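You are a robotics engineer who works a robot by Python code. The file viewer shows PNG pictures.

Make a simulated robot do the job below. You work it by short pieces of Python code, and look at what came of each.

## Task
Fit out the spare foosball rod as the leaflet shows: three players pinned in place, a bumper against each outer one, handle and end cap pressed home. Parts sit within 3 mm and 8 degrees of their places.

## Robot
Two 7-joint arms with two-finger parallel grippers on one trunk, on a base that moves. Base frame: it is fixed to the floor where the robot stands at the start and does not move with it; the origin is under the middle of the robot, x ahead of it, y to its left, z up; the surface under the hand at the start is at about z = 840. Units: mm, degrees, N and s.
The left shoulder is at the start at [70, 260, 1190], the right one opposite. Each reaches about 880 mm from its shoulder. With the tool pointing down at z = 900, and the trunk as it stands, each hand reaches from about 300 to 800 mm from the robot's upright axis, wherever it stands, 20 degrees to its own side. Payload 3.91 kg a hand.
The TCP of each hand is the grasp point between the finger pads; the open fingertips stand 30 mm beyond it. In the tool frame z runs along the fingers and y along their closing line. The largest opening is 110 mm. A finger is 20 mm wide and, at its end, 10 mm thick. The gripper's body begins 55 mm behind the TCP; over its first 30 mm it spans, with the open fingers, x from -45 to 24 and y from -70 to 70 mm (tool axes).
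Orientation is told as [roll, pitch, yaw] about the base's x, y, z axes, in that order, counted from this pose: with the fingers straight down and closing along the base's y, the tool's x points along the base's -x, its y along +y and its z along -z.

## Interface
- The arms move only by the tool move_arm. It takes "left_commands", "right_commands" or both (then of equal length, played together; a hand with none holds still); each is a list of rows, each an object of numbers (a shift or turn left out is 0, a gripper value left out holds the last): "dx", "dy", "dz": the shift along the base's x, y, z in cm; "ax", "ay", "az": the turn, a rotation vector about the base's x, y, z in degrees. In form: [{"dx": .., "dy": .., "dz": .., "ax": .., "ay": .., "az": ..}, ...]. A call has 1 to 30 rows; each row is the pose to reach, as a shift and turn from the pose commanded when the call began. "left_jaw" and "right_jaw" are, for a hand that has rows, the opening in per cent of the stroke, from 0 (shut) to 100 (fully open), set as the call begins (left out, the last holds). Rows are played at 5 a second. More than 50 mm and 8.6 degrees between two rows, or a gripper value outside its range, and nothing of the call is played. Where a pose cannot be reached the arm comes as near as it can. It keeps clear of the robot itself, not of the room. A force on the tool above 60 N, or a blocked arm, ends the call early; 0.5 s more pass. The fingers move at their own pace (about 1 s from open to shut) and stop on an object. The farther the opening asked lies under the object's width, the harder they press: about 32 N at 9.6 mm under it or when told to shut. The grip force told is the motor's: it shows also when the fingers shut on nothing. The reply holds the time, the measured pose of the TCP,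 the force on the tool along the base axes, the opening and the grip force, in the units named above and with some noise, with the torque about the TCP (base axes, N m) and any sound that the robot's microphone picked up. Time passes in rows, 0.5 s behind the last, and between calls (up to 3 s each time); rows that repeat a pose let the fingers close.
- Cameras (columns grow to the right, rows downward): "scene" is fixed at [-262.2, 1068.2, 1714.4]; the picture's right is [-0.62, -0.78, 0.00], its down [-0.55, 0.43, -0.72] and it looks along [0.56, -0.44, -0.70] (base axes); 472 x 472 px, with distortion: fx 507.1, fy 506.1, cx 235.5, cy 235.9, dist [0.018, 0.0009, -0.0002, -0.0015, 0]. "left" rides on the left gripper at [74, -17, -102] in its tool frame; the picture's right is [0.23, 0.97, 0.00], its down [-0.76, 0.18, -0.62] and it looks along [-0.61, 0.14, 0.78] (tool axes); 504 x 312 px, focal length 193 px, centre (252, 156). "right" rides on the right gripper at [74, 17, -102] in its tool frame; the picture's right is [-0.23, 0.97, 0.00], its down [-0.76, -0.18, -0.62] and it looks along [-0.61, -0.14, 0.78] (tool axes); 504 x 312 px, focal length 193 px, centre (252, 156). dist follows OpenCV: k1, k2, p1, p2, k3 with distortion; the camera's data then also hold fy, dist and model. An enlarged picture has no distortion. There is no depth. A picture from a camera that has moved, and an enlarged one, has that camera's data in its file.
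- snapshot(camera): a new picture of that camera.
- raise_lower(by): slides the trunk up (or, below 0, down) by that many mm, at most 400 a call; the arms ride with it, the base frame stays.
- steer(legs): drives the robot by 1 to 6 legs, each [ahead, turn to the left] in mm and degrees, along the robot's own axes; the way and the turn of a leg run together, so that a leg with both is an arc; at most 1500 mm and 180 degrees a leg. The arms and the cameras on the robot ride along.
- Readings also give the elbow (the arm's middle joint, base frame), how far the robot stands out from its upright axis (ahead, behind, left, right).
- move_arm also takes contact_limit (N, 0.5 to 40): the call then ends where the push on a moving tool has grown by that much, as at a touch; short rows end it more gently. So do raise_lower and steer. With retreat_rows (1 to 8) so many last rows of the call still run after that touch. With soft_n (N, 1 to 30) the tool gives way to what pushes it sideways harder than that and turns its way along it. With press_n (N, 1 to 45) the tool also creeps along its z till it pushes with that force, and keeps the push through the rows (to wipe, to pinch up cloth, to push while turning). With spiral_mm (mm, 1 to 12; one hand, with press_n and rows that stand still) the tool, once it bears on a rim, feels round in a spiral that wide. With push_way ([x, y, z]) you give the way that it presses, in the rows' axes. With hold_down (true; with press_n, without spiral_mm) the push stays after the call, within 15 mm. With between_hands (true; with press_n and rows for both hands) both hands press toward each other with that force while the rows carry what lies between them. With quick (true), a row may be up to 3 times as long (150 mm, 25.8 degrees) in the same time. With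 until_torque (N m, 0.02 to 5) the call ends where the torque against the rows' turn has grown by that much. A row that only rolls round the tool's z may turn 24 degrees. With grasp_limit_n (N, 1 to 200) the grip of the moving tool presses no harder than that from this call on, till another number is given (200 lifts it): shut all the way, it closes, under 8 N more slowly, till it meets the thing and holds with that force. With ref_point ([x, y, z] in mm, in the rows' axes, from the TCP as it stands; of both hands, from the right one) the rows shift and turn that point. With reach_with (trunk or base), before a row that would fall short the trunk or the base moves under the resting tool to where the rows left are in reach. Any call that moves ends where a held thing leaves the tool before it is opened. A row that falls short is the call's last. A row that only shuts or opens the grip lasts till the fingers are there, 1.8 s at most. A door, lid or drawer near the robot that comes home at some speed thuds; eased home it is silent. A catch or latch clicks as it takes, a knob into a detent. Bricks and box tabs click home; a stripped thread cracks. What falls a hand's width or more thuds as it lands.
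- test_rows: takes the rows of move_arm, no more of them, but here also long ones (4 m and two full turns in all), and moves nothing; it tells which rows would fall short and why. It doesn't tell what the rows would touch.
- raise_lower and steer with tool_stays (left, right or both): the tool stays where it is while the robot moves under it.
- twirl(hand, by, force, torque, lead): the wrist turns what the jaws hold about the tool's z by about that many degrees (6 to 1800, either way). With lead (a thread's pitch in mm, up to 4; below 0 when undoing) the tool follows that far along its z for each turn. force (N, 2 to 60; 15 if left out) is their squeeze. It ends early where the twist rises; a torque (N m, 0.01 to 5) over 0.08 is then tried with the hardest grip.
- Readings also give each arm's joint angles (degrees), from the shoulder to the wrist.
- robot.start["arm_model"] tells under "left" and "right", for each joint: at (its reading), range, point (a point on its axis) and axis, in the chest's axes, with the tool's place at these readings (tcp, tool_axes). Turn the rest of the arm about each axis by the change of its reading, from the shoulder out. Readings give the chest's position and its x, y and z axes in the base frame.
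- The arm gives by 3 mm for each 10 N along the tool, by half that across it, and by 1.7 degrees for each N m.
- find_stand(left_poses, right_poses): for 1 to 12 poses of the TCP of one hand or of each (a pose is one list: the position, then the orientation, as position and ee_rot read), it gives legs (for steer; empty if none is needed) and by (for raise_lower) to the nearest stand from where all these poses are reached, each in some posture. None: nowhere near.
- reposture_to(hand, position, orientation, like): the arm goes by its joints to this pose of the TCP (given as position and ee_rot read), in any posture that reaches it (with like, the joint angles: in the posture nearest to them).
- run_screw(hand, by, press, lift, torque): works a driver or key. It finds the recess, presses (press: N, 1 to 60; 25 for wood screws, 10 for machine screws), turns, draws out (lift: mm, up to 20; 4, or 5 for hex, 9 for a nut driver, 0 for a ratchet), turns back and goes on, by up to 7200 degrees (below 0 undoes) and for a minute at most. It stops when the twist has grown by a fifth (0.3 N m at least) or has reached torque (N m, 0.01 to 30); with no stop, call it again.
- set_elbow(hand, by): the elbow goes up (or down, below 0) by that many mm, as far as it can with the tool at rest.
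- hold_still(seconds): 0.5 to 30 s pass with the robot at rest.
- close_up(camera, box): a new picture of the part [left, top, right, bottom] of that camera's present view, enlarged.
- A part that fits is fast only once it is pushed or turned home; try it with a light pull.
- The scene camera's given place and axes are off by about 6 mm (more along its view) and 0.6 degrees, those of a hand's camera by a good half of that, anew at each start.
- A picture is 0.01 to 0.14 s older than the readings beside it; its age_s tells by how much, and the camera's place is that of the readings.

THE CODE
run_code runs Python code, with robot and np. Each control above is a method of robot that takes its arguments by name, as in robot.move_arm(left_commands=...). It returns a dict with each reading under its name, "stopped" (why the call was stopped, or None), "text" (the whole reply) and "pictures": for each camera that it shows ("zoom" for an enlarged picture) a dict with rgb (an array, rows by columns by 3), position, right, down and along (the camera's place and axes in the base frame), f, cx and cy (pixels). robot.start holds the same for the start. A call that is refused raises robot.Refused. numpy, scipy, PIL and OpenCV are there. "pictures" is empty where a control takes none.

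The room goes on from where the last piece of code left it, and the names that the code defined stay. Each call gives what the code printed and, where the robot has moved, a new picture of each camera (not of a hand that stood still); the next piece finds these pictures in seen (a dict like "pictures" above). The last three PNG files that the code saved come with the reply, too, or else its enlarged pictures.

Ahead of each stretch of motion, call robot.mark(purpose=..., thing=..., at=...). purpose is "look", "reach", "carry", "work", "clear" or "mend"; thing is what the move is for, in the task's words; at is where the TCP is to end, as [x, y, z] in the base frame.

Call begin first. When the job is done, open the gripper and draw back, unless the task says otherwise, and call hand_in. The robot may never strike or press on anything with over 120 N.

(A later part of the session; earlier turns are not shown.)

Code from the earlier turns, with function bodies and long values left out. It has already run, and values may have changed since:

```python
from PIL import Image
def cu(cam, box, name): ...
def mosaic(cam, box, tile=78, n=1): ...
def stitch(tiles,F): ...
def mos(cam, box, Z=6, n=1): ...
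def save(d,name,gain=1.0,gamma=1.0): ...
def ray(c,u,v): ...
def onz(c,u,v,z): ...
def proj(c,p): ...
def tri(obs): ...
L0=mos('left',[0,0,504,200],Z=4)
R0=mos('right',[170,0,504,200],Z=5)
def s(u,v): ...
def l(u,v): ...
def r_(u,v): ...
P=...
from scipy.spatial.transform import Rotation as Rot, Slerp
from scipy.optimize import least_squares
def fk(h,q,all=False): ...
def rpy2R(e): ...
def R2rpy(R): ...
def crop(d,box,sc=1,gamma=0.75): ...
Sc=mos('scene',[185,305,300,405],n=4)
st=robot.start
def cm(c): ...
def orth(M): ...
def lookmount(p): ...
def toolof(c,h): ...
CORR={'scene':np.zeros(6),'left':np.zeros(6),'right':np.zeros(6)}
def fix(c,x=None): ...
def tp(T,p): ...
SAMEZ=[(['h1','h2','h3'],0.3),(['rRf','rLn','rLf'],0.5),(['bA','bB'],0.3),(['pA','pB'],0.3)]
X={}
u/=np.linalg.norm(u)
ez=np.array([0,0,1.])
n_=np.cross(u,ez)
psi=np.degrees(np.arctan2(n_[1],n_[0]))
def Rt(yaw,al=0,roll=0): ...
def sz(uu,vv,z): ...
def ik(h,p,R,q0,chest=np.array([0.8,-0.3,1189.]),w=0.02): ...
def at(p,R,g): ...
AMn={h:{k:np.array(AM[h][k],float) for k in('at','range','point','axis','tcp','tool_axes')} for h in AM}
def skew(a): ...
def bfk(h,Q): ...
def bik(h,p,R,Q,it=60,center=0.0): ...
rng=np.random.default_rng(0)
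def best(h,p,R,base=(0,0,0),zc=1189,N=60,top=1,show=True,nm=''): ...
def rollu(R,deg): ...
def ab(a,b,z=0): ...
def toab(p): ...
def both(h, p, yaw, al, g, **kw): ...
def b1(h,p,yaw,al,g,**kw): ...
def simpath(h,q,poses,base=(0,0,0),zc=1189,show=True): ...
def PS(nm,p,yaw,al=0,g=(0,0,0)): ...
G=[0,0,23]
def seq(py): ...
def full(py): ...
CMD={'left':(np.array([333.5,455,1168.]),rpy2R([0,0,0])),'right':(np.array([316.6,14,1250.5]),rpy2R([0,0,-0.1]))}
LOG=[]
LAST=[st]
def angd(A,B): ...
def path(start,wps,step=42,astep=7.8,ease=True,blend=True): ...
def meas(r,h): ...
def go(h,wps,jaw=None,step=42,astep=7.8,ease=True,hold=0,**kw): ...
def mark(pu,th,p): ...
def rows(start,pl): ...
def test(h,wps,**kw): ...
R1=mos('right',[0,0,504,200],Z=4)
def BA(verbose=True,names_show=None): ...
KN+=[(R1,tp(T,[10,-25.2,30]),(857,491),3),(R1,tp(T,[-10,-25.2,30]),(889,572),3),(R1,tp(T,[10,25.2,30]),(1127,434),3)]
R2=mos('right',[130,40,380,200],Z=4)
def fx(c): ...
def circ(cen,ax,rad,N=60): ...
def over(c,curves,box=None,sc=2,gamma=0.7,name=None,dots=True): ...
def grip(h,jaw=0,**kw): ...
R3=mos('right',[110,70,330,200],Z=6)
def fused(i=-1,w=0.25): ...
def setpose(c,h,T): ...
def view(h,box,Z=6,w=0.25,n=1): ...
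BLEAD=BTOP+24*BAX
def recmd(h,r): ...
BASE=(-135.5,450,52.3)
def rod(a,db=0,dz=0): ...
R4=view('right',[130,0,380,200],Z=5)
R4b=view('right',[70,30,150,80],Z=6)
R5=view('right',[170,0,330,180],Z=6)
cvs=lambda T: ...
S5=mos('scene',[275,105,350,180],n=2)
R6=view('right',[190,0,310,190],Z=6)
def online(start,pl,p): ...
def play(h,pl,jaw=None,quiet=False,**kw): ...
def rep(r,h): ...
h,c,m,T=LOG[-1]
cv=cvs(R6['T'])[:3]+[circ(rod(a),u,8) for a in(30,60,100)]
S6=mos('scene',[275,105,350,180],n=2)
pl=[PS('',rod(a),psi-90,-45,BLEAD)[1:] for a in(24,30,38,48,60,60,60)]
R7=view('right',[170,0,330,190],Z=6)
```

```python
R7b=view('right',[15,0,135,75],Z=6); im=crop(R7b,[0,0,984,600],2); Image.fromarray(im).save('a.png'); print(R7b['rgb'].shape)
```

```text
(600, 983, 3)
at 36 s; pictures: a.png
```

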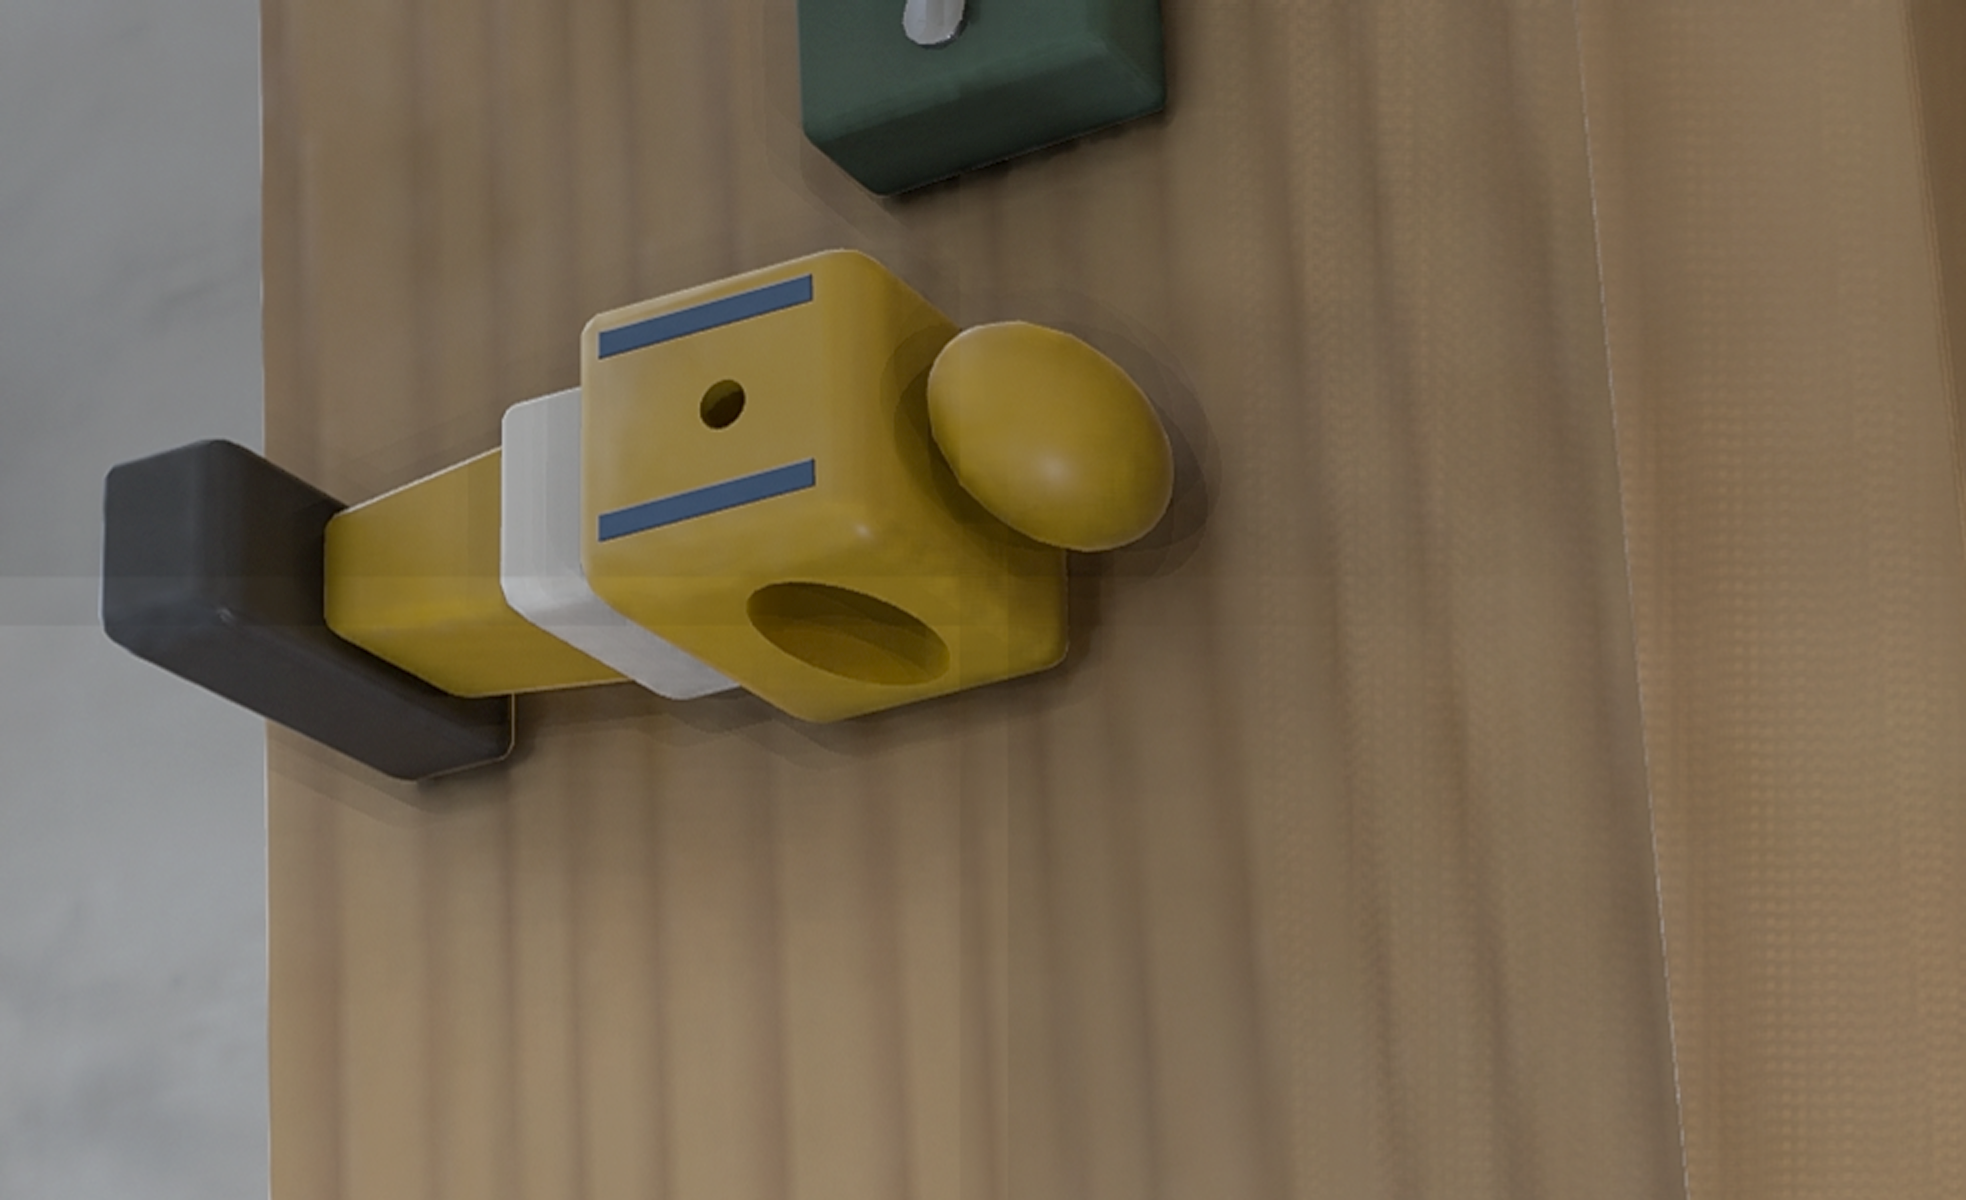

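```python
OLD=[L0,R0,R1,R2,R3]; OFF=np.zeros(4)
def xf(o,p): return Rot.from_euler('z',o[3],degrees=True).as_matrix()@(np.array(p)-[400,400,0])+[400,400,0]+o[:3]
def shiftcam(c,o):
    Rz=Rot.from_euler('z',o[3],degrees=True).as_matrix(); d=dict(c); d.update(position=xf(o,c['position']),right=Rz@c['right'],down=Rz@c['down'],along=Rz@c['along']); return d
KN2=[]
def BA(names_show=None,verbose=True):
    global OFF
    names=list(P); views=[]
    for n in names:
        for c,_,_ in P[n]:
            if c['cam']!='scene' and not any(c is v for v in views): views.append(c)
    x0=np.concatenate([CORR[c] for c in CORR]+[OFF]+[X[n] if n in X else tri([(fix(c),a,b) for c,a,b in P[n]])[0] for n in names]+[v.get('dx',np.zeros(6)) for v in views])
    o=22+3*len(names); vi={id(v):i for i,v in enumerate(views)}; old={id(v) for v in OLD}
    def f(x,show=False):
        cr={c:x[6*i:6*i+6] for i,c in enumerate(CORR)}; of=x[18:22]; pts={n:x[22+3*i:25+3*i] for i,n in enumerate(names)}
        cache={};c2={}
        def fc(c):
            if id(c) not in cache:
                d=fix(c,cr[c['cam']]+(x[o+6*vi[id(c)]:o+6*vi[id(c)]+6] if id(c) in vi else 0))
                cache[id(c)]=shiftcam(d,of) if id(c) in old else d
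            return cache[id(c)]
        def f2(c):
            if id(c) not in c2: c2[id(c)]=fix(c,cr[c['cam']])
            return c2[id(c)]
        res=[cr['scene']/[5,5,10,.5,.5,.5],cr['left']/[2.5,2.5,4,.3,.3,.3],cr['right']/[2.5,2.5,4,.3,.3,.3],of/[2,2,1,.2],x[o:]/np.tile([.6,.6,.6,.15,.15,.15],len(views))]
        for n in names:
            for c,a,b in P[n]:
                cc=fc(c); e=proj(cc,pts[n])-[a,b]; dist=np.linalg.norm(pts[n]-cc['position'])
                sg=np.hypot(0.8,0.15*c['f']/dist); res.append(e/sg)
                if show and np.linalg.norm(e/sg)>2.5: print('  big',n,c['cam'],e)
        for c,p,uv,sg in KN:
            e=proj(f2(c),xf(of,p) if c['cam']=='scene' else p)-uv; res.append(e/(sg*(1.5 if c['cam']=='scene' else 1)))
        for c,p,uv,sg in KN2:
            e=proj(f2(c),p)-uv; res.append(e/sg)
            if show and np.linalg.norm(e/sg)>2: print('  kn2',c['cam'],e)
        for ns,sg in SAMEZ:
            z=np.array([pts[n][2] for n in ns]); res.append((z-z.mean())/sg)
        return np.concatenate(res)
    so=least_squares(f,x0,loss='soft_l1',f_scale=2,max_nfev=10)
    f(so.x,verbose); OFF=so.x[18:22]
    for i,c in enumerate(CORR): CORR[c]=so.x[6*i:6*i+6]
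    for i,n in enumerate(names): X[n]=so.x[22+3*i:25+3*i]
    for v in views: v['dx']=so.x[o+6*vi[id(v)]:o+6*vi[id(v)]+6]
    if verbose:
        print(round(so.cost,1),CORR,OFF)
        for n in (names_show or names): print(n,toab(X[n]))
def fx(c):
    d=fix(c,CORR[c['cam']]+c.get('dx',0)); return shiftcam(d,OFF) if any(c is v for v in OLD) else d
def cp(c,box,sc,x,y): return (c,box[0]+(x+.5)/sc-.5,box[1]+(y+.5)/sc-.5)
# R7/R7b and R4/R4b share one pose: express in one picture's pixels
def mv(o,c2): c,a,b=o; return (c2,(a-c['cx'])/c['f']*c2['f']+c2['cx'],(b-c['cy'])/c['f']*c2['f']+c2['cy'])
P['h3'].append((R4,418.3,152)); P['cap'].append(mv((R4b,166,155),R4)); P['h2'].append(cp(R7,(242,0),1.5,247,574))
for nm,a,b in [('pC',(722.5,404),(868,236)),('sLf',(599,333),(901,327)),('sLh',(812,274),(773,250)),('sRf',(599,542),(981,234)),('sRh',(815,486),(853,158))]:
    P[nm]=[mv(cp(R7b,(0,0),2,*a),R7),cp(Sc,(0,0),2,*b)]
SAMEZ[3]=(['pA','pB','pC','sLf','sLh','sRf','sRh'],0.3)
KN2+=[(S5,tp(R5['T'],BLEAD),cp(S5,(46,136),4,666,381)[1:],1.5),(S6,tp(R6['T'],BLEAD),cp(S6,(48,154),4,580,383)[1:],1.5)]
BA()
ax=(X['sLh']+X['sRh']-X['sLf']-X['sRf']); ax[2]=0; ax/=np.linalg.norm(ax); print('head dir',np.degrees(np.arctan2(ax[1],ax[0])))
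sd=np.cross(ez,ax)
def onplane(o,p0,nn):
    a,d=ray(fx(o[0]),o[1],o[2]); return a+d*((p0-a)@nn)/(d@nn)
for o in (mv(cp(R7b,(0,0),2,848,633),R7),cp(Sc,(0,0),2,807,345)):
    for zz in (12.5,13,13.5):
        q=onplane(o,X['pC']-zz*ez,ez)-X['pC']; print('bore',zz,q@ax,q@sd)
print([((X[k]-X['pC'])@ax,(X[k]-X['pC'])@sd) for k in('sLf','sLh','sRf','sRh')])
```

```text
33.5 {'scene': array([-0.31,  3.78, 11.79,  0.09,  0.14, -0.21]), 'left': array([-0.57, -0.21,  3.4 ,  0.07, -0.28,  0.07]), 'right': array([ 2.1 ,  0.11,  1.19,  0.14, -0.17, -0.14])} [-0.15  0.16  0.1   0.01]
h1 [633.54 569.04 917.64]
h2 [444.55 568.25 918.11]
h3 [254.27 568.5  917.84]
cap [334.42 386.17 861.93]
bA [  9.41 372.94 864.87]
bB [ 21.88 308.46 865.08]
pA [-198.99  380.64  866.46]
pB [-123.45  701.3   866.34]
handle [231.87 664.59 946.48]
rRf [114.58 513.9  895.45]
rLn [711.59 487.17 895.64]
rLf [712.27 514.31 896.23]
scr [773.12 529.5  848.33]
leaf [422.95 713.15 846.1 ]
bolt [788.09 586.58 933.7 ]
baseR [ 84.72 486.27 847.14]
pC [569.82 367.93 866.43]
sLf [582.16 353.41 866.54]
sLh [581.35 379.28 866.45]
sRf [558.5  352.57 866.48]
sRh [557.58 378.57 866.44]
head dir 14.684664782824457
bore 12.5 0.043177186475610425 -16.96914347960795
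bore 13 -0.5365077997442178 -16.487927377153795
bore 13.5 -1.1161927859641299 -16.00671127469974
bore 12.5 0.14648127264943422 16.555135665578643
bore 13 0.33945657040316135 16.262666380920177
bore 13.5 0.532431868156888 15.970197096261709
[(np.float64(-14.924816564807259), np.float64(11.847121487445174)), (np.float64(10.959726284433348), np.float64(11.899787348735389)), (np.float64(-14.97079930171457), np.float64(-11.825631593847078)), (np.float64(11.04606806146783), np.float64(-11.878297455137293))]
at 36 s; pictures: none, as the robot has not moved
```

```python
r=go('right',[PS('',rod(440,0.2,0.9),psi-90,-45,BLEAD),PS('',rod(671.5,0.6,0.9),psi-90,-45,BLEAD)],step=22,hold=2)
R8=view('right',[170,70,330,190],Z=6); over(R8,cvs(R8['T'])[:3]+[circ(rod(a,0.6,0.9),u,8) for a in(690,720)]+[circ(rod(634.5,0.6,8.5),ez,2.6,20)],name='a.png',sc=2)
R8b=view('right',[0,60,160,230],Z=5); save(R8b,'b.png',gamma=0.75)
def box3(x0,x1,y0,y1,z0,z1,N=14):
    c=[(x,y,z) for x in(x0,x1) for y in(y0,y1) for z in(z0,z1)]; out=[]
    for i in range(8):
        for j in range(i):
            if sum(a!=b for a,b in zip(c[i],c[j]))==1: out.append(np.linspace(c[i],c[j],N))
    return np.vstack(out)
def pmodel(): # origin pin hole top, x to head, z up
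    return [box3(-21,17,-16,16,-26,0),box3(-33,-21,-13,13,-23,-3),box3(-76,-60,-10,10,-26,6),circ([0,0,0],ez,2.6,20),circ([0,16,-13],[0,1,0],9.3,30),circ([0,-16,-13],[0,1,0],9.3,30),box3(-15,11,-11.9,11.9,0,0)]
def pm(p,R): return [k@R.T+p for k in pmodel()]
RC=np.stack([ax,sd,ez],1)
R7b['dx']=R7['dx']
a=over(R7b,pm(X['pC'],RC),sc=2.5); b=over(Sc,pm(X['pC'],RC),sc=4); w=min(a.shape[1],b.shape[1]); Image.fromarray(np.vstack([a[:,:w],b[:,:w]])).save('c.png')
```

```text
t 39.1 cmd(ab) [641.63 567.9  927.14] cam err [-0.9  -0.12 -0.61] read err [-0.29 -0.99 -1.64] rot err [-0.03  0.26  0.36]
  F(ab) [-3.97 -4.52 -1.7 ] Tq(ab) [ 0.07 -0.06  0.04] open 31.0 grip 31.8 q [  76.   50. -100.  107.  -26.  -11. -100.] elbow [ 484.  387. 1185.] chest z 1256.0
  mean F(ab) [-3.23 -4.45 -1.35]
box [297, 0, 657, 609] sc 2
at 39 s; pictures: scene, right, a.png, b.png
```

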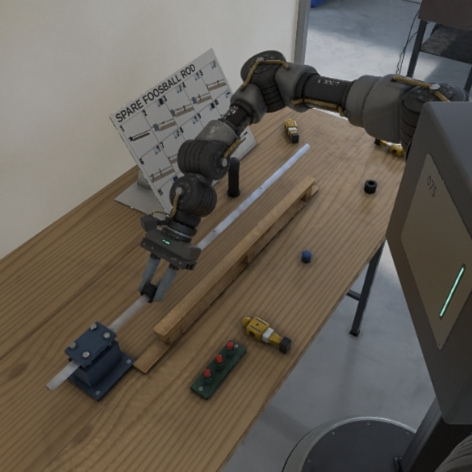

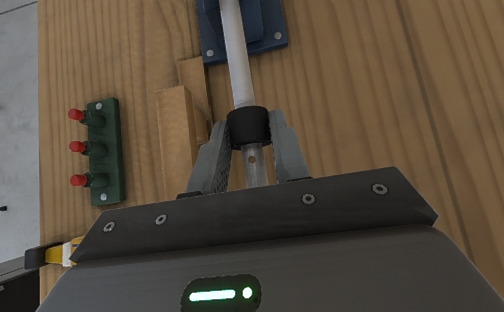

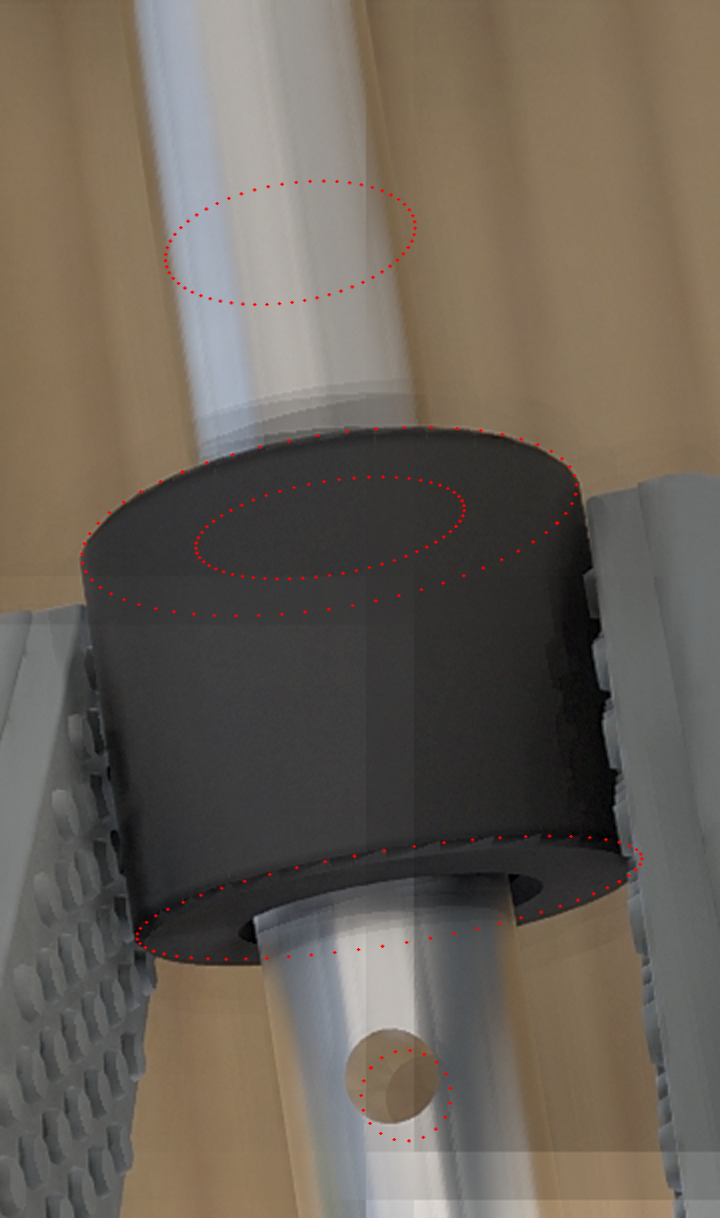

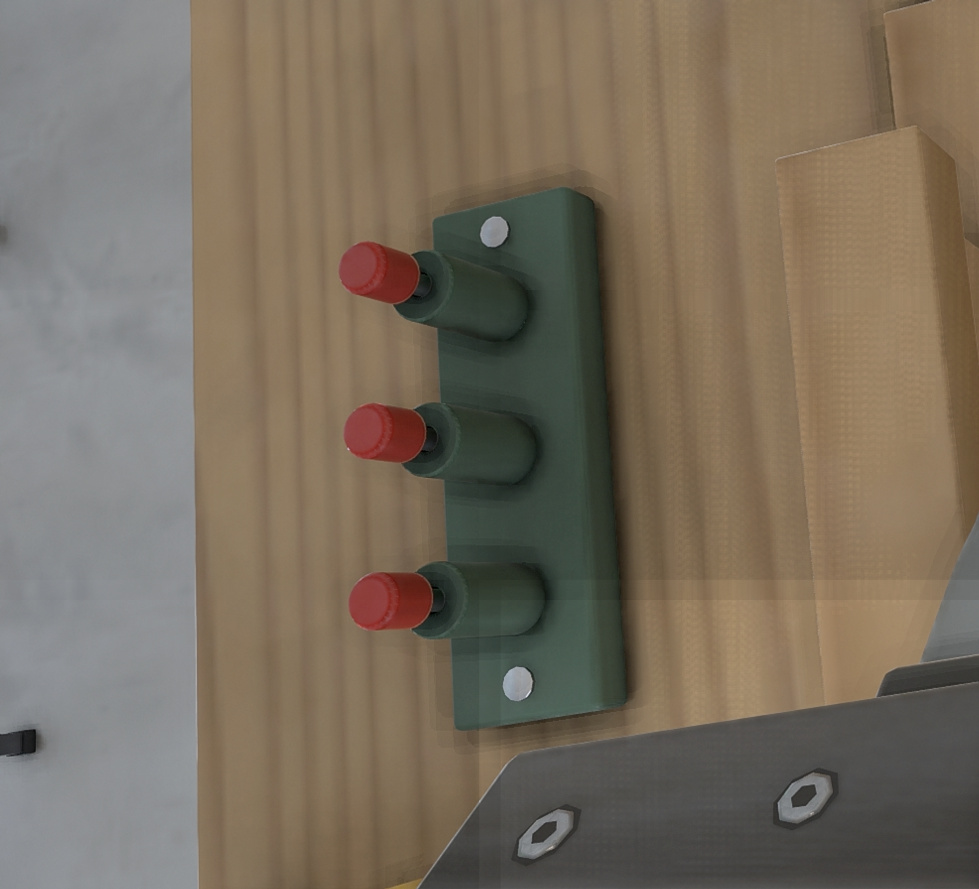

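View /workdir/runs/start0/c.png

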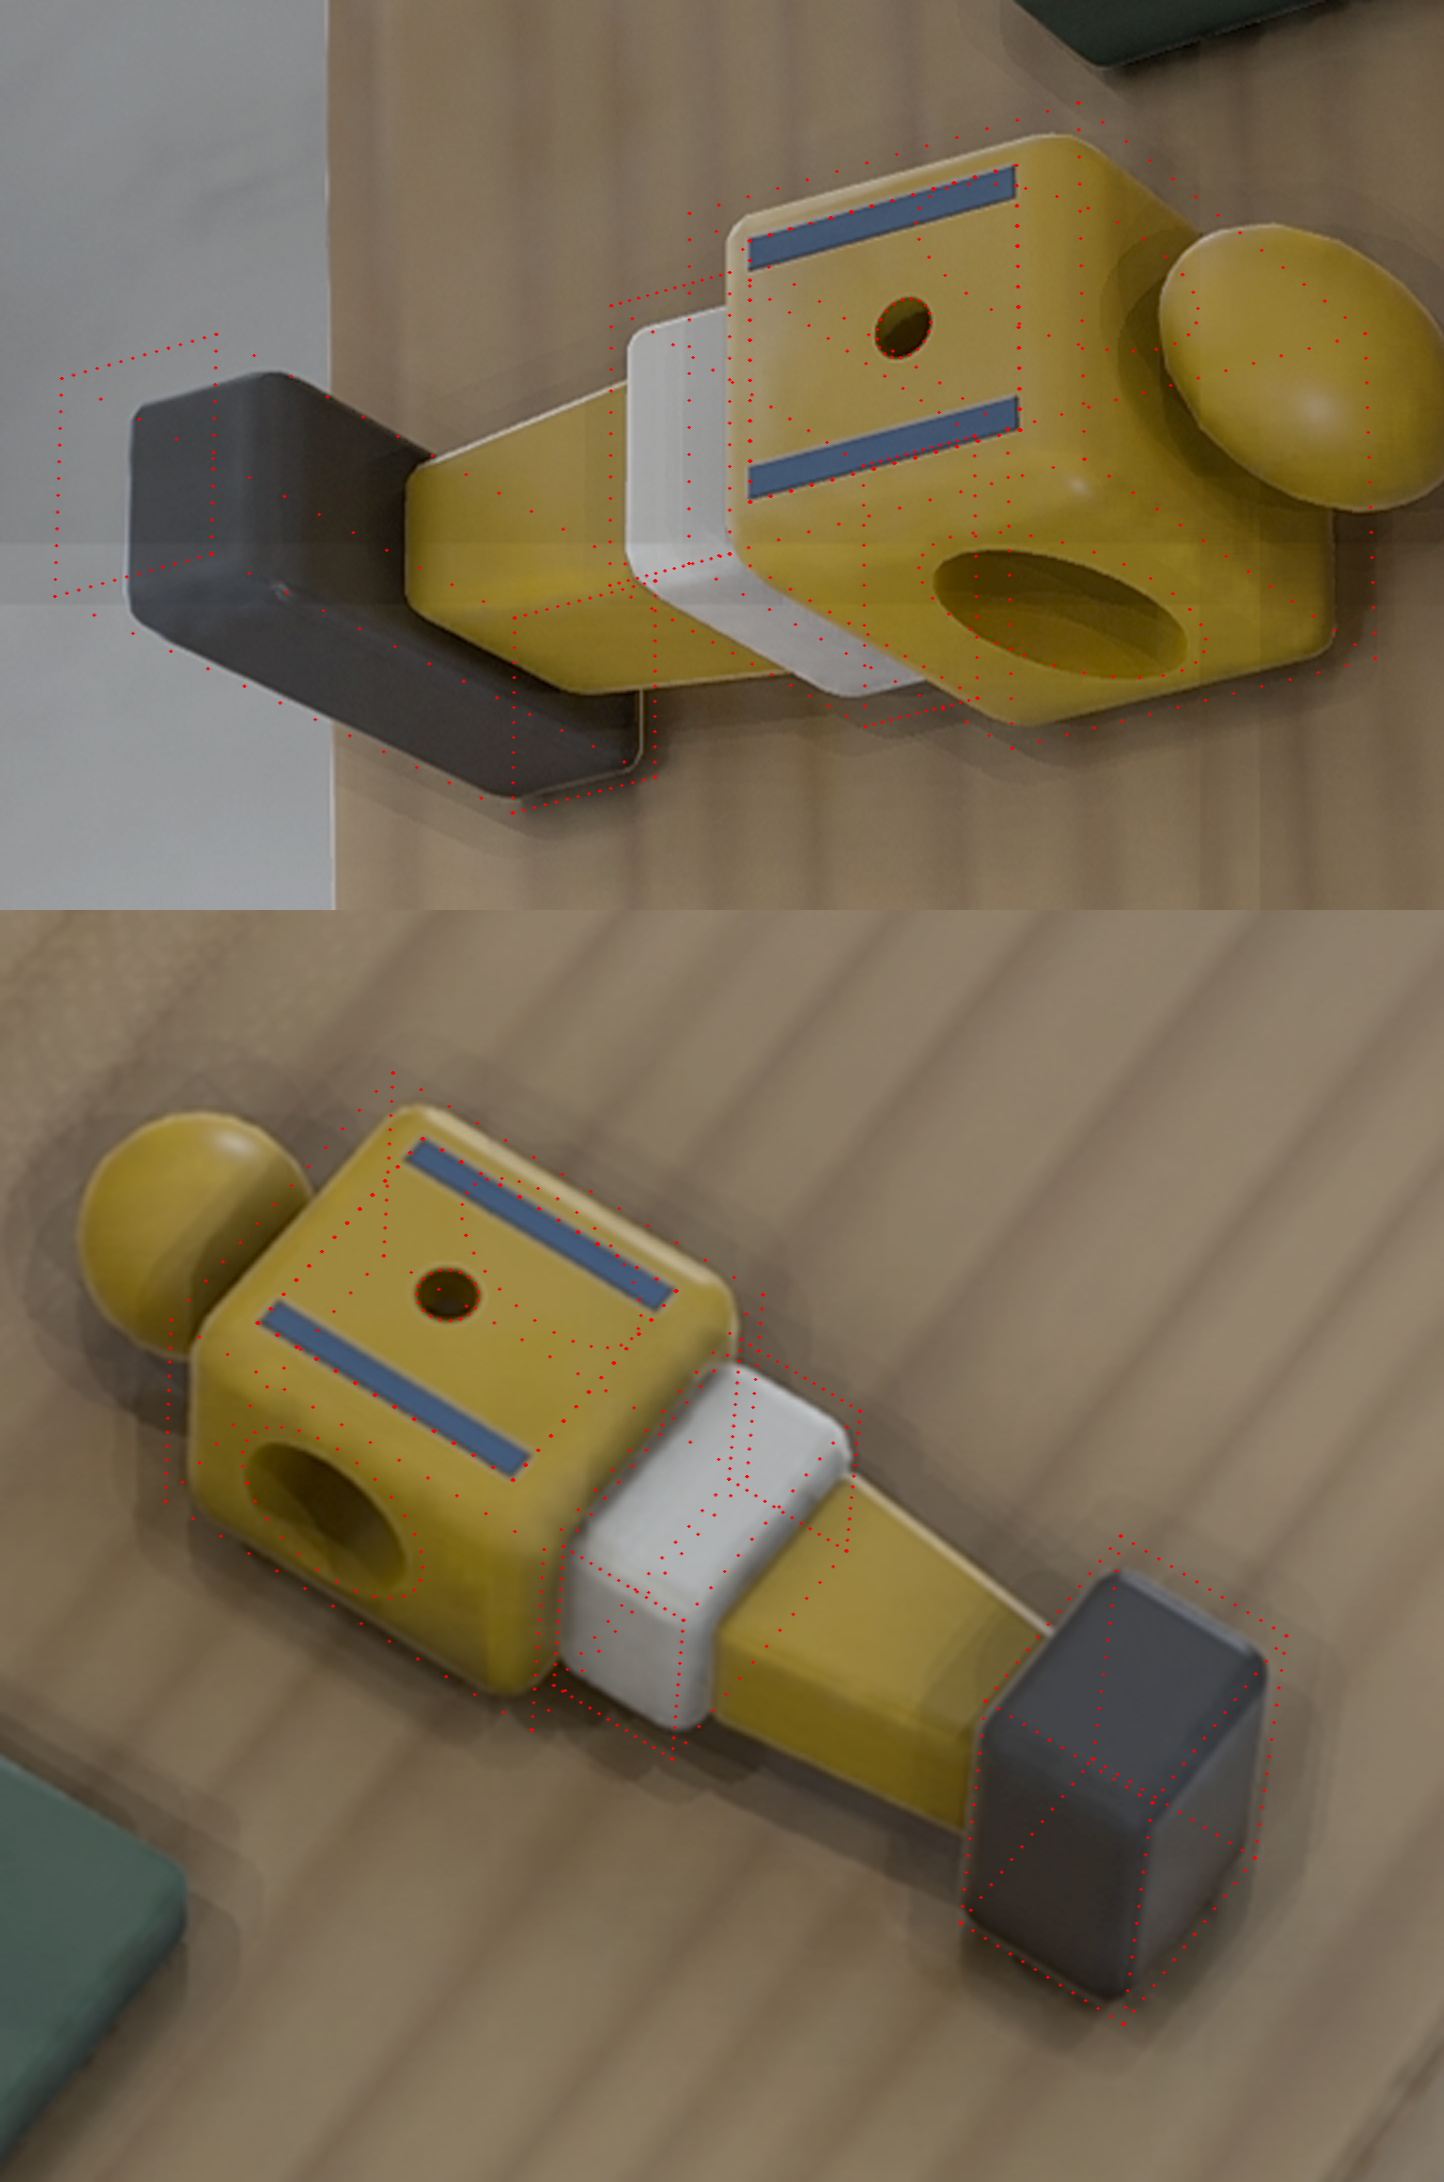

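```python
P['h1'].append(cp(R8,(297,0),2,392,1076))
for nm,a,b in [('pin1',(373,601),(540,468)),('pin2',(367,431),(406,627)),('pin3',(362,266),(265,795))]:
    P[nm]=[mv((R8b,*a),R8),cp(Sc,(0,0),2,*b)]
SAMEZ.append((['pin1','pin2','pin3'],0.2))
BA(['h1','h2','h3','pC','pin1','pin2','pin3'])
PG=np.array([31.5,0,7.0])   # player's pin-hole mouth in the tool frame
yC=14.7-180
c=CMD['right']
wr=[('back',c[0]-12*u+32*ez,c[1]),PS('v',ab(610,480,985),-118,-20,G),PS('pre',X['pC']+45*ez,yC,0,PG)]
wg=[PS('g',X['pC'],yC,0,PG)]
nx=[PS('v',X['pC']+70*ez,yC,0,PG),PS('v',ab(480,560,985),psi-180,0,PG),PS('v',rod(20,0,70),psi-180,0,PG),PS('v',rod(-20,0,13),psi-180,0,PG),PS('v',rod(636,0,13),psi-180,0,PG)]
simpath('right',r['right_joint angles'],wr+wg+nx,base=BASE,zc=1258)
test('right',wr+wg+nx,step=90,astep=15)
```

```text
big h1 left [ 2.08 -0.33]
  big h1 right [8.43 1.95]
47.5 {'scene': array([-0.42,  3.91, 11.68,  0.09,  0.15, -0.21]), 'left': array([-0.54, -0.22,  3.36,  0.06, -0.29,  0.07]), 'right': array([ 2.37,  0.28,  0.89,  0.13, -0.22, -0.1 ])} [-0.22  0.2   0.06  0.02]
h1 [634.16 568.53 917.87]
h2 [444.48 568.45 917.99]
h3 [254.3  568.53 917.83]
pC [569.85 367.94 866.4 ]
pin1 [648.7  379.22 884.19]
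pin2 [684.16 379.31 884.15]
pin3 [720.13 379.49 884.07]
back       [ 79.  53. -98. 111. -31. -10. -97.] min margin 33 err 0.0 elbow [ 488.  369. 1204.]
v          [ 103.   26. -108.  131.  -74.  -19.    3.] min margin 10 err 0.0 elbow [ 437.  532. 1329.]
pre        [  96.    9. -117.  133.  -66.  -14.   67.] min margin 10 err 0.0 elbow [ 371.  624. 1281.]
g          [  89.    9. -120.  128.  -66.  -19.   63.] min margin 13 err 0.0 elbow [ 372.  623. 1236.]
v          [  99.   10. -115.  136.  -67.  -10.   70.] min margin 8 err 0.0 elbow [ 371.  620. 1305.]
v          [ 109.   44. -119.  124.  -70.    3.   23.] min margin 8 err 0.0 elbow [ 477.  418. 1338.]
v          [ 60. 115. -79. 109. -70.   6. -58.] min margin 0 err 45.1 elbow [ 327.   41. 1330.]
v          [ 57. 113. -91. 100. -56.   7. -65.] min margin 21 err 0.0 elbow [ 338.   47. 1321.]
v          [  95.   22. -112.   95.  -69.    3.   18.] min margin 0 err 6.8 elbow [ 425.  562. 1278.]
25 rows: right hand would fall short: row 14, 15, 16, 17, 18, 19 (row 14: joint 3, 5 at its end (1 is at the shoulder); short by 31.0 mm and 0.0 degrees; another posture of the arm reaches the last pose; with reach_with the robot looks for a place from which the rows are in reach)
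at 39 s; pictures: scene
```

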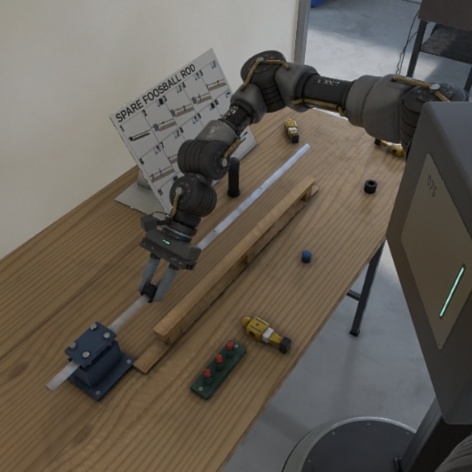

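```python
def fam(h,p,R,base,zc,N=50,sel=lambda Q:(Q[:,2]<-55)&(Q[:,0]>10)):
    Rb=Rot.from_euler('z',base[2],degrees=True).as_matrix(); c=np.array([base[0],base[1],zc]); lo,hi=AMn[h]['range'].T
    Q0=rng.uniform([20,0,-145,40,-80,-40,-150],[150,130,-60,140,40,70,150],(N,7))
    Q,e,el=bik(h,Rb.T@(np.array(p)-c),Rb.T@R,Q0,it=40,center=4)
    mg=np.minimum(Q-lo,hi-Q).min(1); mg[(e>1)|~sel(Q)]=-1; i=mg.argmax(); return int(mg[i]),Q[i]
for zc in(1258,1310,1360,1420):
    for al in(-20,0,20):
        print(zc,al,[fam('right',*PS('',rod(a,0,13),psi-180,al,PG)[1:],BASE,zc)[0] for a in(-20,80,160,240,320,400,500,636)],'high',[fam('right',*PS('',rod(a,20,70),psi-180,al,PG)[1:],BASE,zc)[0] for a in(80,160,240,320,400,500)],
          'C,B,A',[fam('right',*PS('',X[k],y,al,PG)[1:],BASE,zc)[0] for k,y in(('pC',yC),('pB',-211),('pA',8))],'pin',fam('right',*PS('',X['pin3'],psi-180,al,[0,0,22])[1:],BASE,zc)[0])
```

```text
1258 -20 [29, 20, 11, 5, 4, 7, 15, 18] high [18, 9, 0, 2, 6, 15] C,B,A [8, 48, 24] pin 9
1258 0 [34, 28, 17, 7, 13, 18, 21, 23] high [29, 5, -1, 10, 15, 19] C,B,A [15, 28, 23] pin 21
1258 20 [12, 1, -1, 4, 13, 19, 23, 24] high [-1, -1, -1, 6, 14, 20] C,B,A [22, -1, 14] pin 29
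1310 -20 [37, 24, 16, 12, 11, 14, 17, 19] high [22, 14, 8, 7, 11, 16] C,B,A [9, 53, 24] pin 9
1310 0 [39, 33, 25, 19, 20, 22, 23, 24] high [32, 16, 7, 13, 18, 21] C,B,A [22, 28, 18] pin 21
1310 20 [15, 8, 7, 12, 18, 22, 24, 24] high [-1, -1, 4, 12, 17, 21] C,B,A [28, -1, 11] pin 28
1360 -20 [43, 30, 23, 19, 18, 21, 19, 20] high [26, 19, 14, 13, 16, 18] C,B,A [9, 50, 9] pin 10
1360 0 [45, 38, 31, 27, 26, 25, 25, 25] high [36, 24, 18, 20, 21, 23] C,B,A [22, 20, 12] pin 21
1360 20 [19, 16, 18, 21, 23, 24, 26, 26] high [2, 7, 11, 16, 21, 23] C,B,A [30, -1, 10] pin 26
1420 -20 [47, 38, 31, 28, 28, 29, 24, 23] high [33, 26, 22, 22, 24, 21] C,B,A [18, 34, -1] pin 16
1420 0 [53, 45, 39, 35, 33, 30, 28, 27] high [42, 31, 28, 27, 25, 25] C,B,A [25, -1, 17] pin 21
1420 20 [32, 29, 28, 27, 27, 28, 28, 24] high [17, 19, 20, 23, 24, 25] C,B,A [32, -1, 8] pin 25
at 39 s; pictures: none, as the robot has not moved
```

```python
c=CMD['right']
mark('clear','first bumper',c[0]+90*ez)
r=play('right',[(c[0]-0.7*n_,c[1])]*2,jaw=48)
z0=r['chest position'][2]
r=robot.raise_lower(by=90); print(r['stopped'],r['chest position'],toab(r['right_position']))
CMD['right']=(CMD['right'][0]+90*ez,CMD['right'][1])
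wr=[PS('v',ab(600,450,975),-130,-16,G),PS('pre',X['pC']+45*ez,yC,0,PG)]
simpath('right',r['right_joint angles'],wr+wg+nx,base=BASE,zc=1346)
test('right',wr+wg+nx,step=90,astep=15)
```

```text
t 40.7 cmd(ab) [641.63 567.2  927.14] cam err [-1.05  0.36  0.45] read err [-1.19 -0.77 -2.24] rot err [-0.13  0.31  0.28]
  F(ab) [ 1.04 -0.    0.3 ] Tq(ab) [-0.01  0.03 -0.03] open 47.6 grip 0.0 q [  76.   51. -100.  108.  -26.  -11. -100.] elbow [ 486.  382. 1188.] chest z 1255.0
None [-134.7, 452.3, 1343.3] [ 640.15  567.39 1014.9 ]
v          [  91.   20. -114.  125.  -75.  -28.   17.] min margin 9 err 0.0 elbow [ 416.  574. 1339.]
pre        [  81.   11. -119.  122.  -68.  -24.   57.] min margin 11 err 0.0 elbow [ 376.  610. 1271.]
g          [  74.   12. -120.  116.  -66.  -28.   49.] min margin 17 err 0.0 elbow [ 373.  598. 1230.]
v          [  84.   11. -117.  126.  -70.  -21.   60.] min margin 14 err 0.0 elbow [ 377.  614. 1291.]
v          [  94.   44. -117.  118.  -67.   -8.   17.] min margin 16 err 0.0 elbow [ 484.  430. 1352.]
v          [  76.  110. -104.  103.  -63.   -1.  -62.] min margin 13 err 0.0 elbow [ 344.   45. 1362.]
v          [  72.  105. -116.   93.  -46.    3.  -67.] min margin 29 err 0.0 elbow [ 362.   60. 1356.]
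v          [  82.   21. -108.   86.  -69.   -6.   10.] min margin 13 err 0.0 elbow [ 418.  564. 1284.]
24 rows: every row is in reach
at 42 s; pictures: scene, right, left
```

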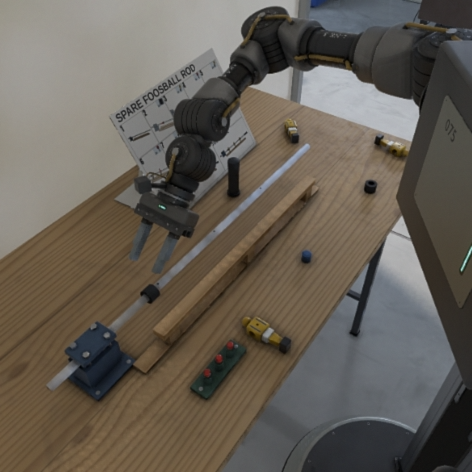

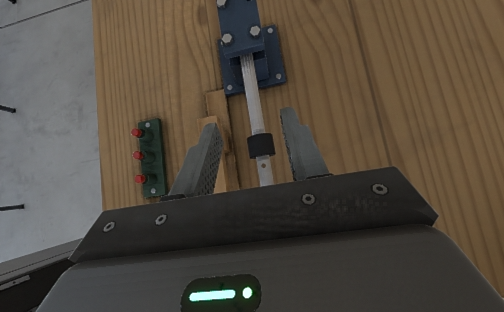

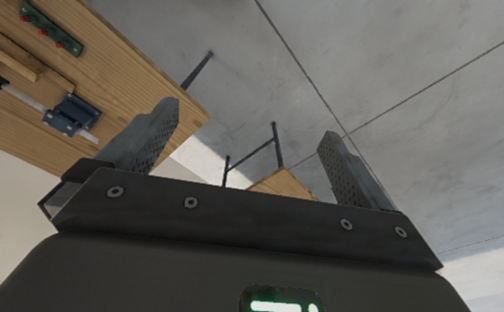

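```python
r['T']=toolof(robot.snapshot(camera='right')['pictures']['right'],'right'); LOG.append(('right',CMD['right'],meas(r,'right'),r['T'])); rep(r,'right')
R9=view('right',[120,10,300,190],Z=5); save(R9,'b.png',gamma=0.75); print([(k,proj(fx(R9),X[k])) for k in('h1','pin1','pin2','pin3','scr','bolt')])
mark('reach','first player',at(X['pC'],Rt(yC),PG))
r=go('right',wr,jaw=48)
R10=view('right',[160,0,330,150],Z=6); over(R10,pm(X['pC'],RC),name='a.png',sc=2)
```

```text
t 42.4 cmd(ab) [ 641.63  567.2  1017.14] cam err [-1.13  0.8  -2.5 ] read err [-1.48  0.19 -2.24] rot err [-0.08  0.17  0.25]
  F(ab) [ 0.63 -0.02 -0.3 ] Tq(ab) [0.   0.   0.01] open 47.6 grip 0.1 q [  76.   51. -100.  108.  -26.  -11. -100.] elbow [ 486.  383. 1276.] chest z 1343.3
[('h1', array([730.16, 784.82])), ('pin1', array([ 97.28, 846.94])), ('pin2', array([ 88.24, 728.64])), ('pin3', array([ 79.75, 612.37])), ('scr', array([560.98, 391.69])), ('bolt', array([691.93, 111.13]))]
t 45.8 cmd(ab) [570.9  336.46 918.4 ] cam err [-0.77 -1.17  0.39] read err [-0.9  -0.98 -1.  ] rot err [0.06 0.1  0.18]
  F(ab) [0.35 0.21 0.8 ] Tq(ab) [0.02 0.02 0.02] open 47.6 grip 0.1 q [  82.   10. -121.  123.  -66.  -24.   57.] elbow [ 372.  618. 1277.] chest z 1345.8
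box [274, 206, 700, 993] sc 2
at 46 s; pictures: scene, right, b.png, a.png
```

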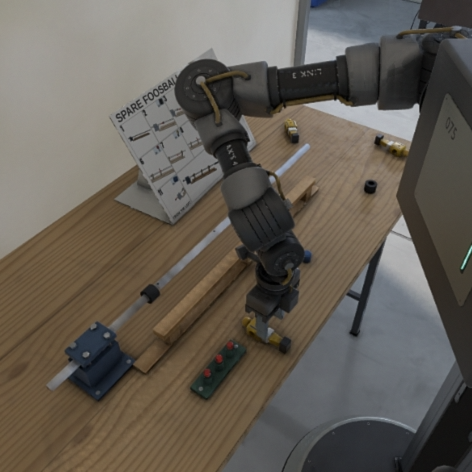

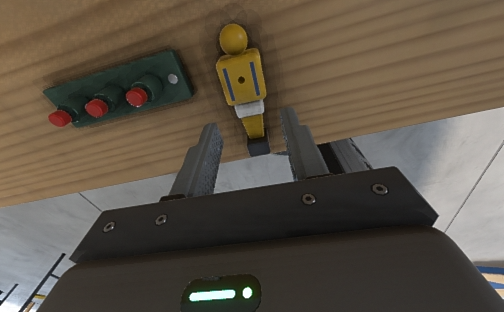

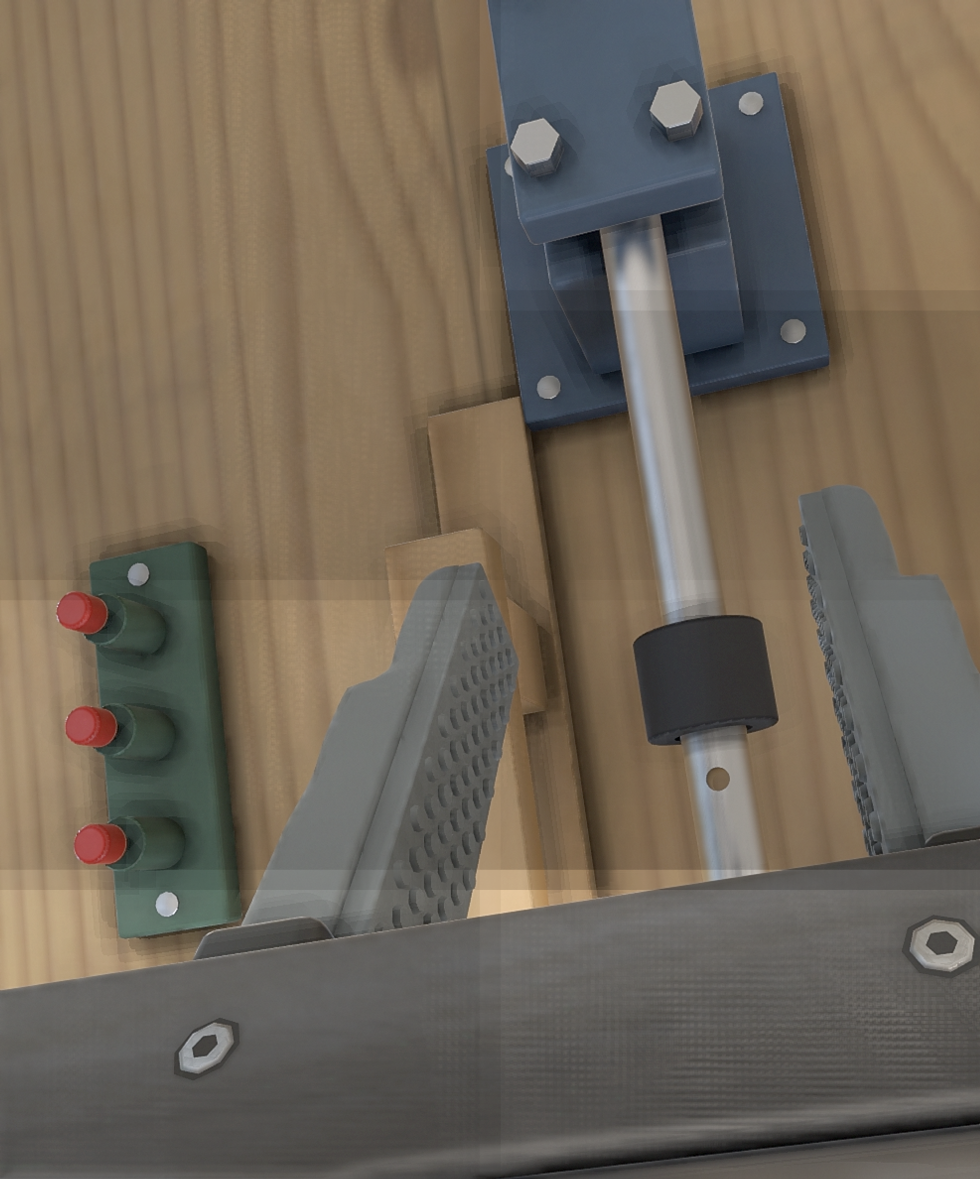

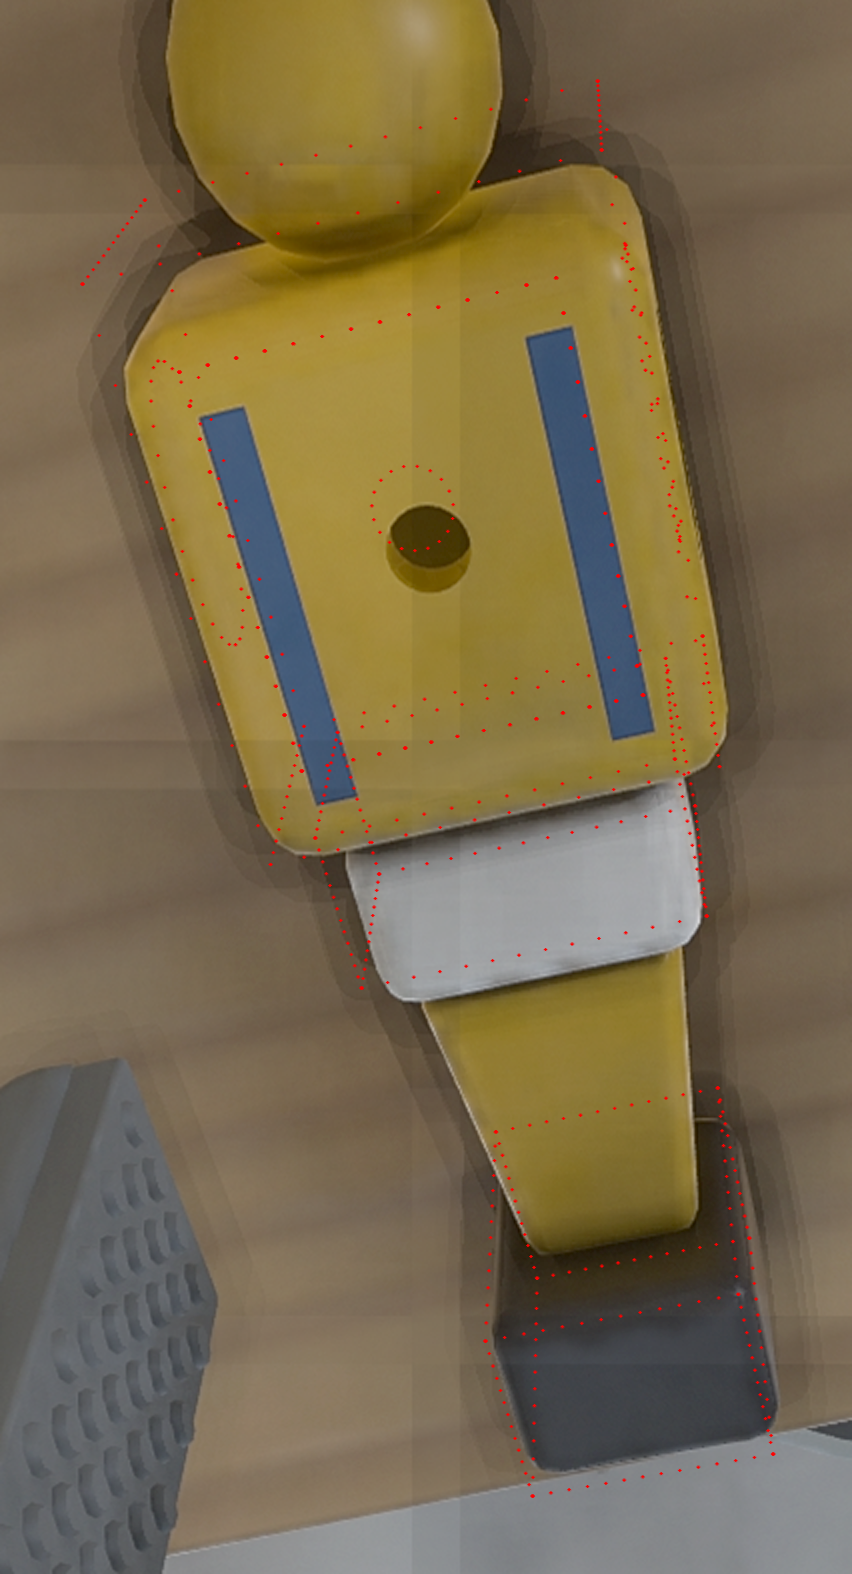

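```python
for nm,xy in [('pC',(428.5,548.5)),('sLh',(200,418)),('sLf',(317,805)),('sRh',(572,326)),('sRf',(654,731))]: P[nm].append(cp(R10,(274,206),2,*xy))
for nm,xy in [('h1',(717.5,779)),('pin1',(92,844)),('pin2',(83,726)),('pin3',(74,610)),('scr',(548.5,387)),('bolt',(675,104))]: P[nm].append((R9,*xy))
R10b=view('right',[40,60,170,140],Z=6); over(R10b,[X[k] for k in('pin1','pin2','pin3')],box=[0,0,900,560],name='b.png',sc=2)
BA(['h1','h2','h3','pC','pin1','pin2','pin3','bA','cap'])
for v in (R4,R7,R8,R9,R10): print(toab(orth(cm(v))@v['dx'][:3]),toab(orth(cm(v))@v['dx'][3:]))
```

```text
box [0, 0, 900, 560] sc 2
  big h1 left [ 2.33 -0.54]
  big h1 right [4.67 1.36]
  big h1 right [ 5.63 -0.28]
  big scr right [ 4.21 -0.62]
  big bolt right [6.66 0.1 ]
88.5 {'scene': array([-0.43,  3.93, 11.67,  0.09,  0.15, -0.22]), 'left': array([-0.54, -0.23,  3.36,  0.06, -0.29,  0.07]), 'right': array([ 2.44,  0.21,  0.66,  0.13, -0.22, -0.07])} [-0.24  0.22  0.08  0.03]
h1 [634.24 568.33 917.93]
h2 [444.49 568.47 917.99]
h3 [254.31 568.55 917.84]
pC [569.84 367.89 866.41]
pin1 [648.66 379.25 884.14]
pin2 [684.14 379.36 884.09]
pin3 [720.11 379.55 884.  ]
bA [  9.41 372.95 864.87]
cap [334.54 386.11 862.04]
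[ 0.1   0.15 -0.11] [-0.23 -0.13  0.1 ]
[-0.63  0.67 -0.23] [-0.02 -0.11  0.01]
[-0.76  0.56  0.21] [ 0.03 -0.19 -0.05]
[-0.14  0.21  0.05] [-0.21 -0.39 -0.25]
[ 0.08  0.35 -0.06] [-0.73  0.1  -0.11]
at 46 s; pictures: b.png
```

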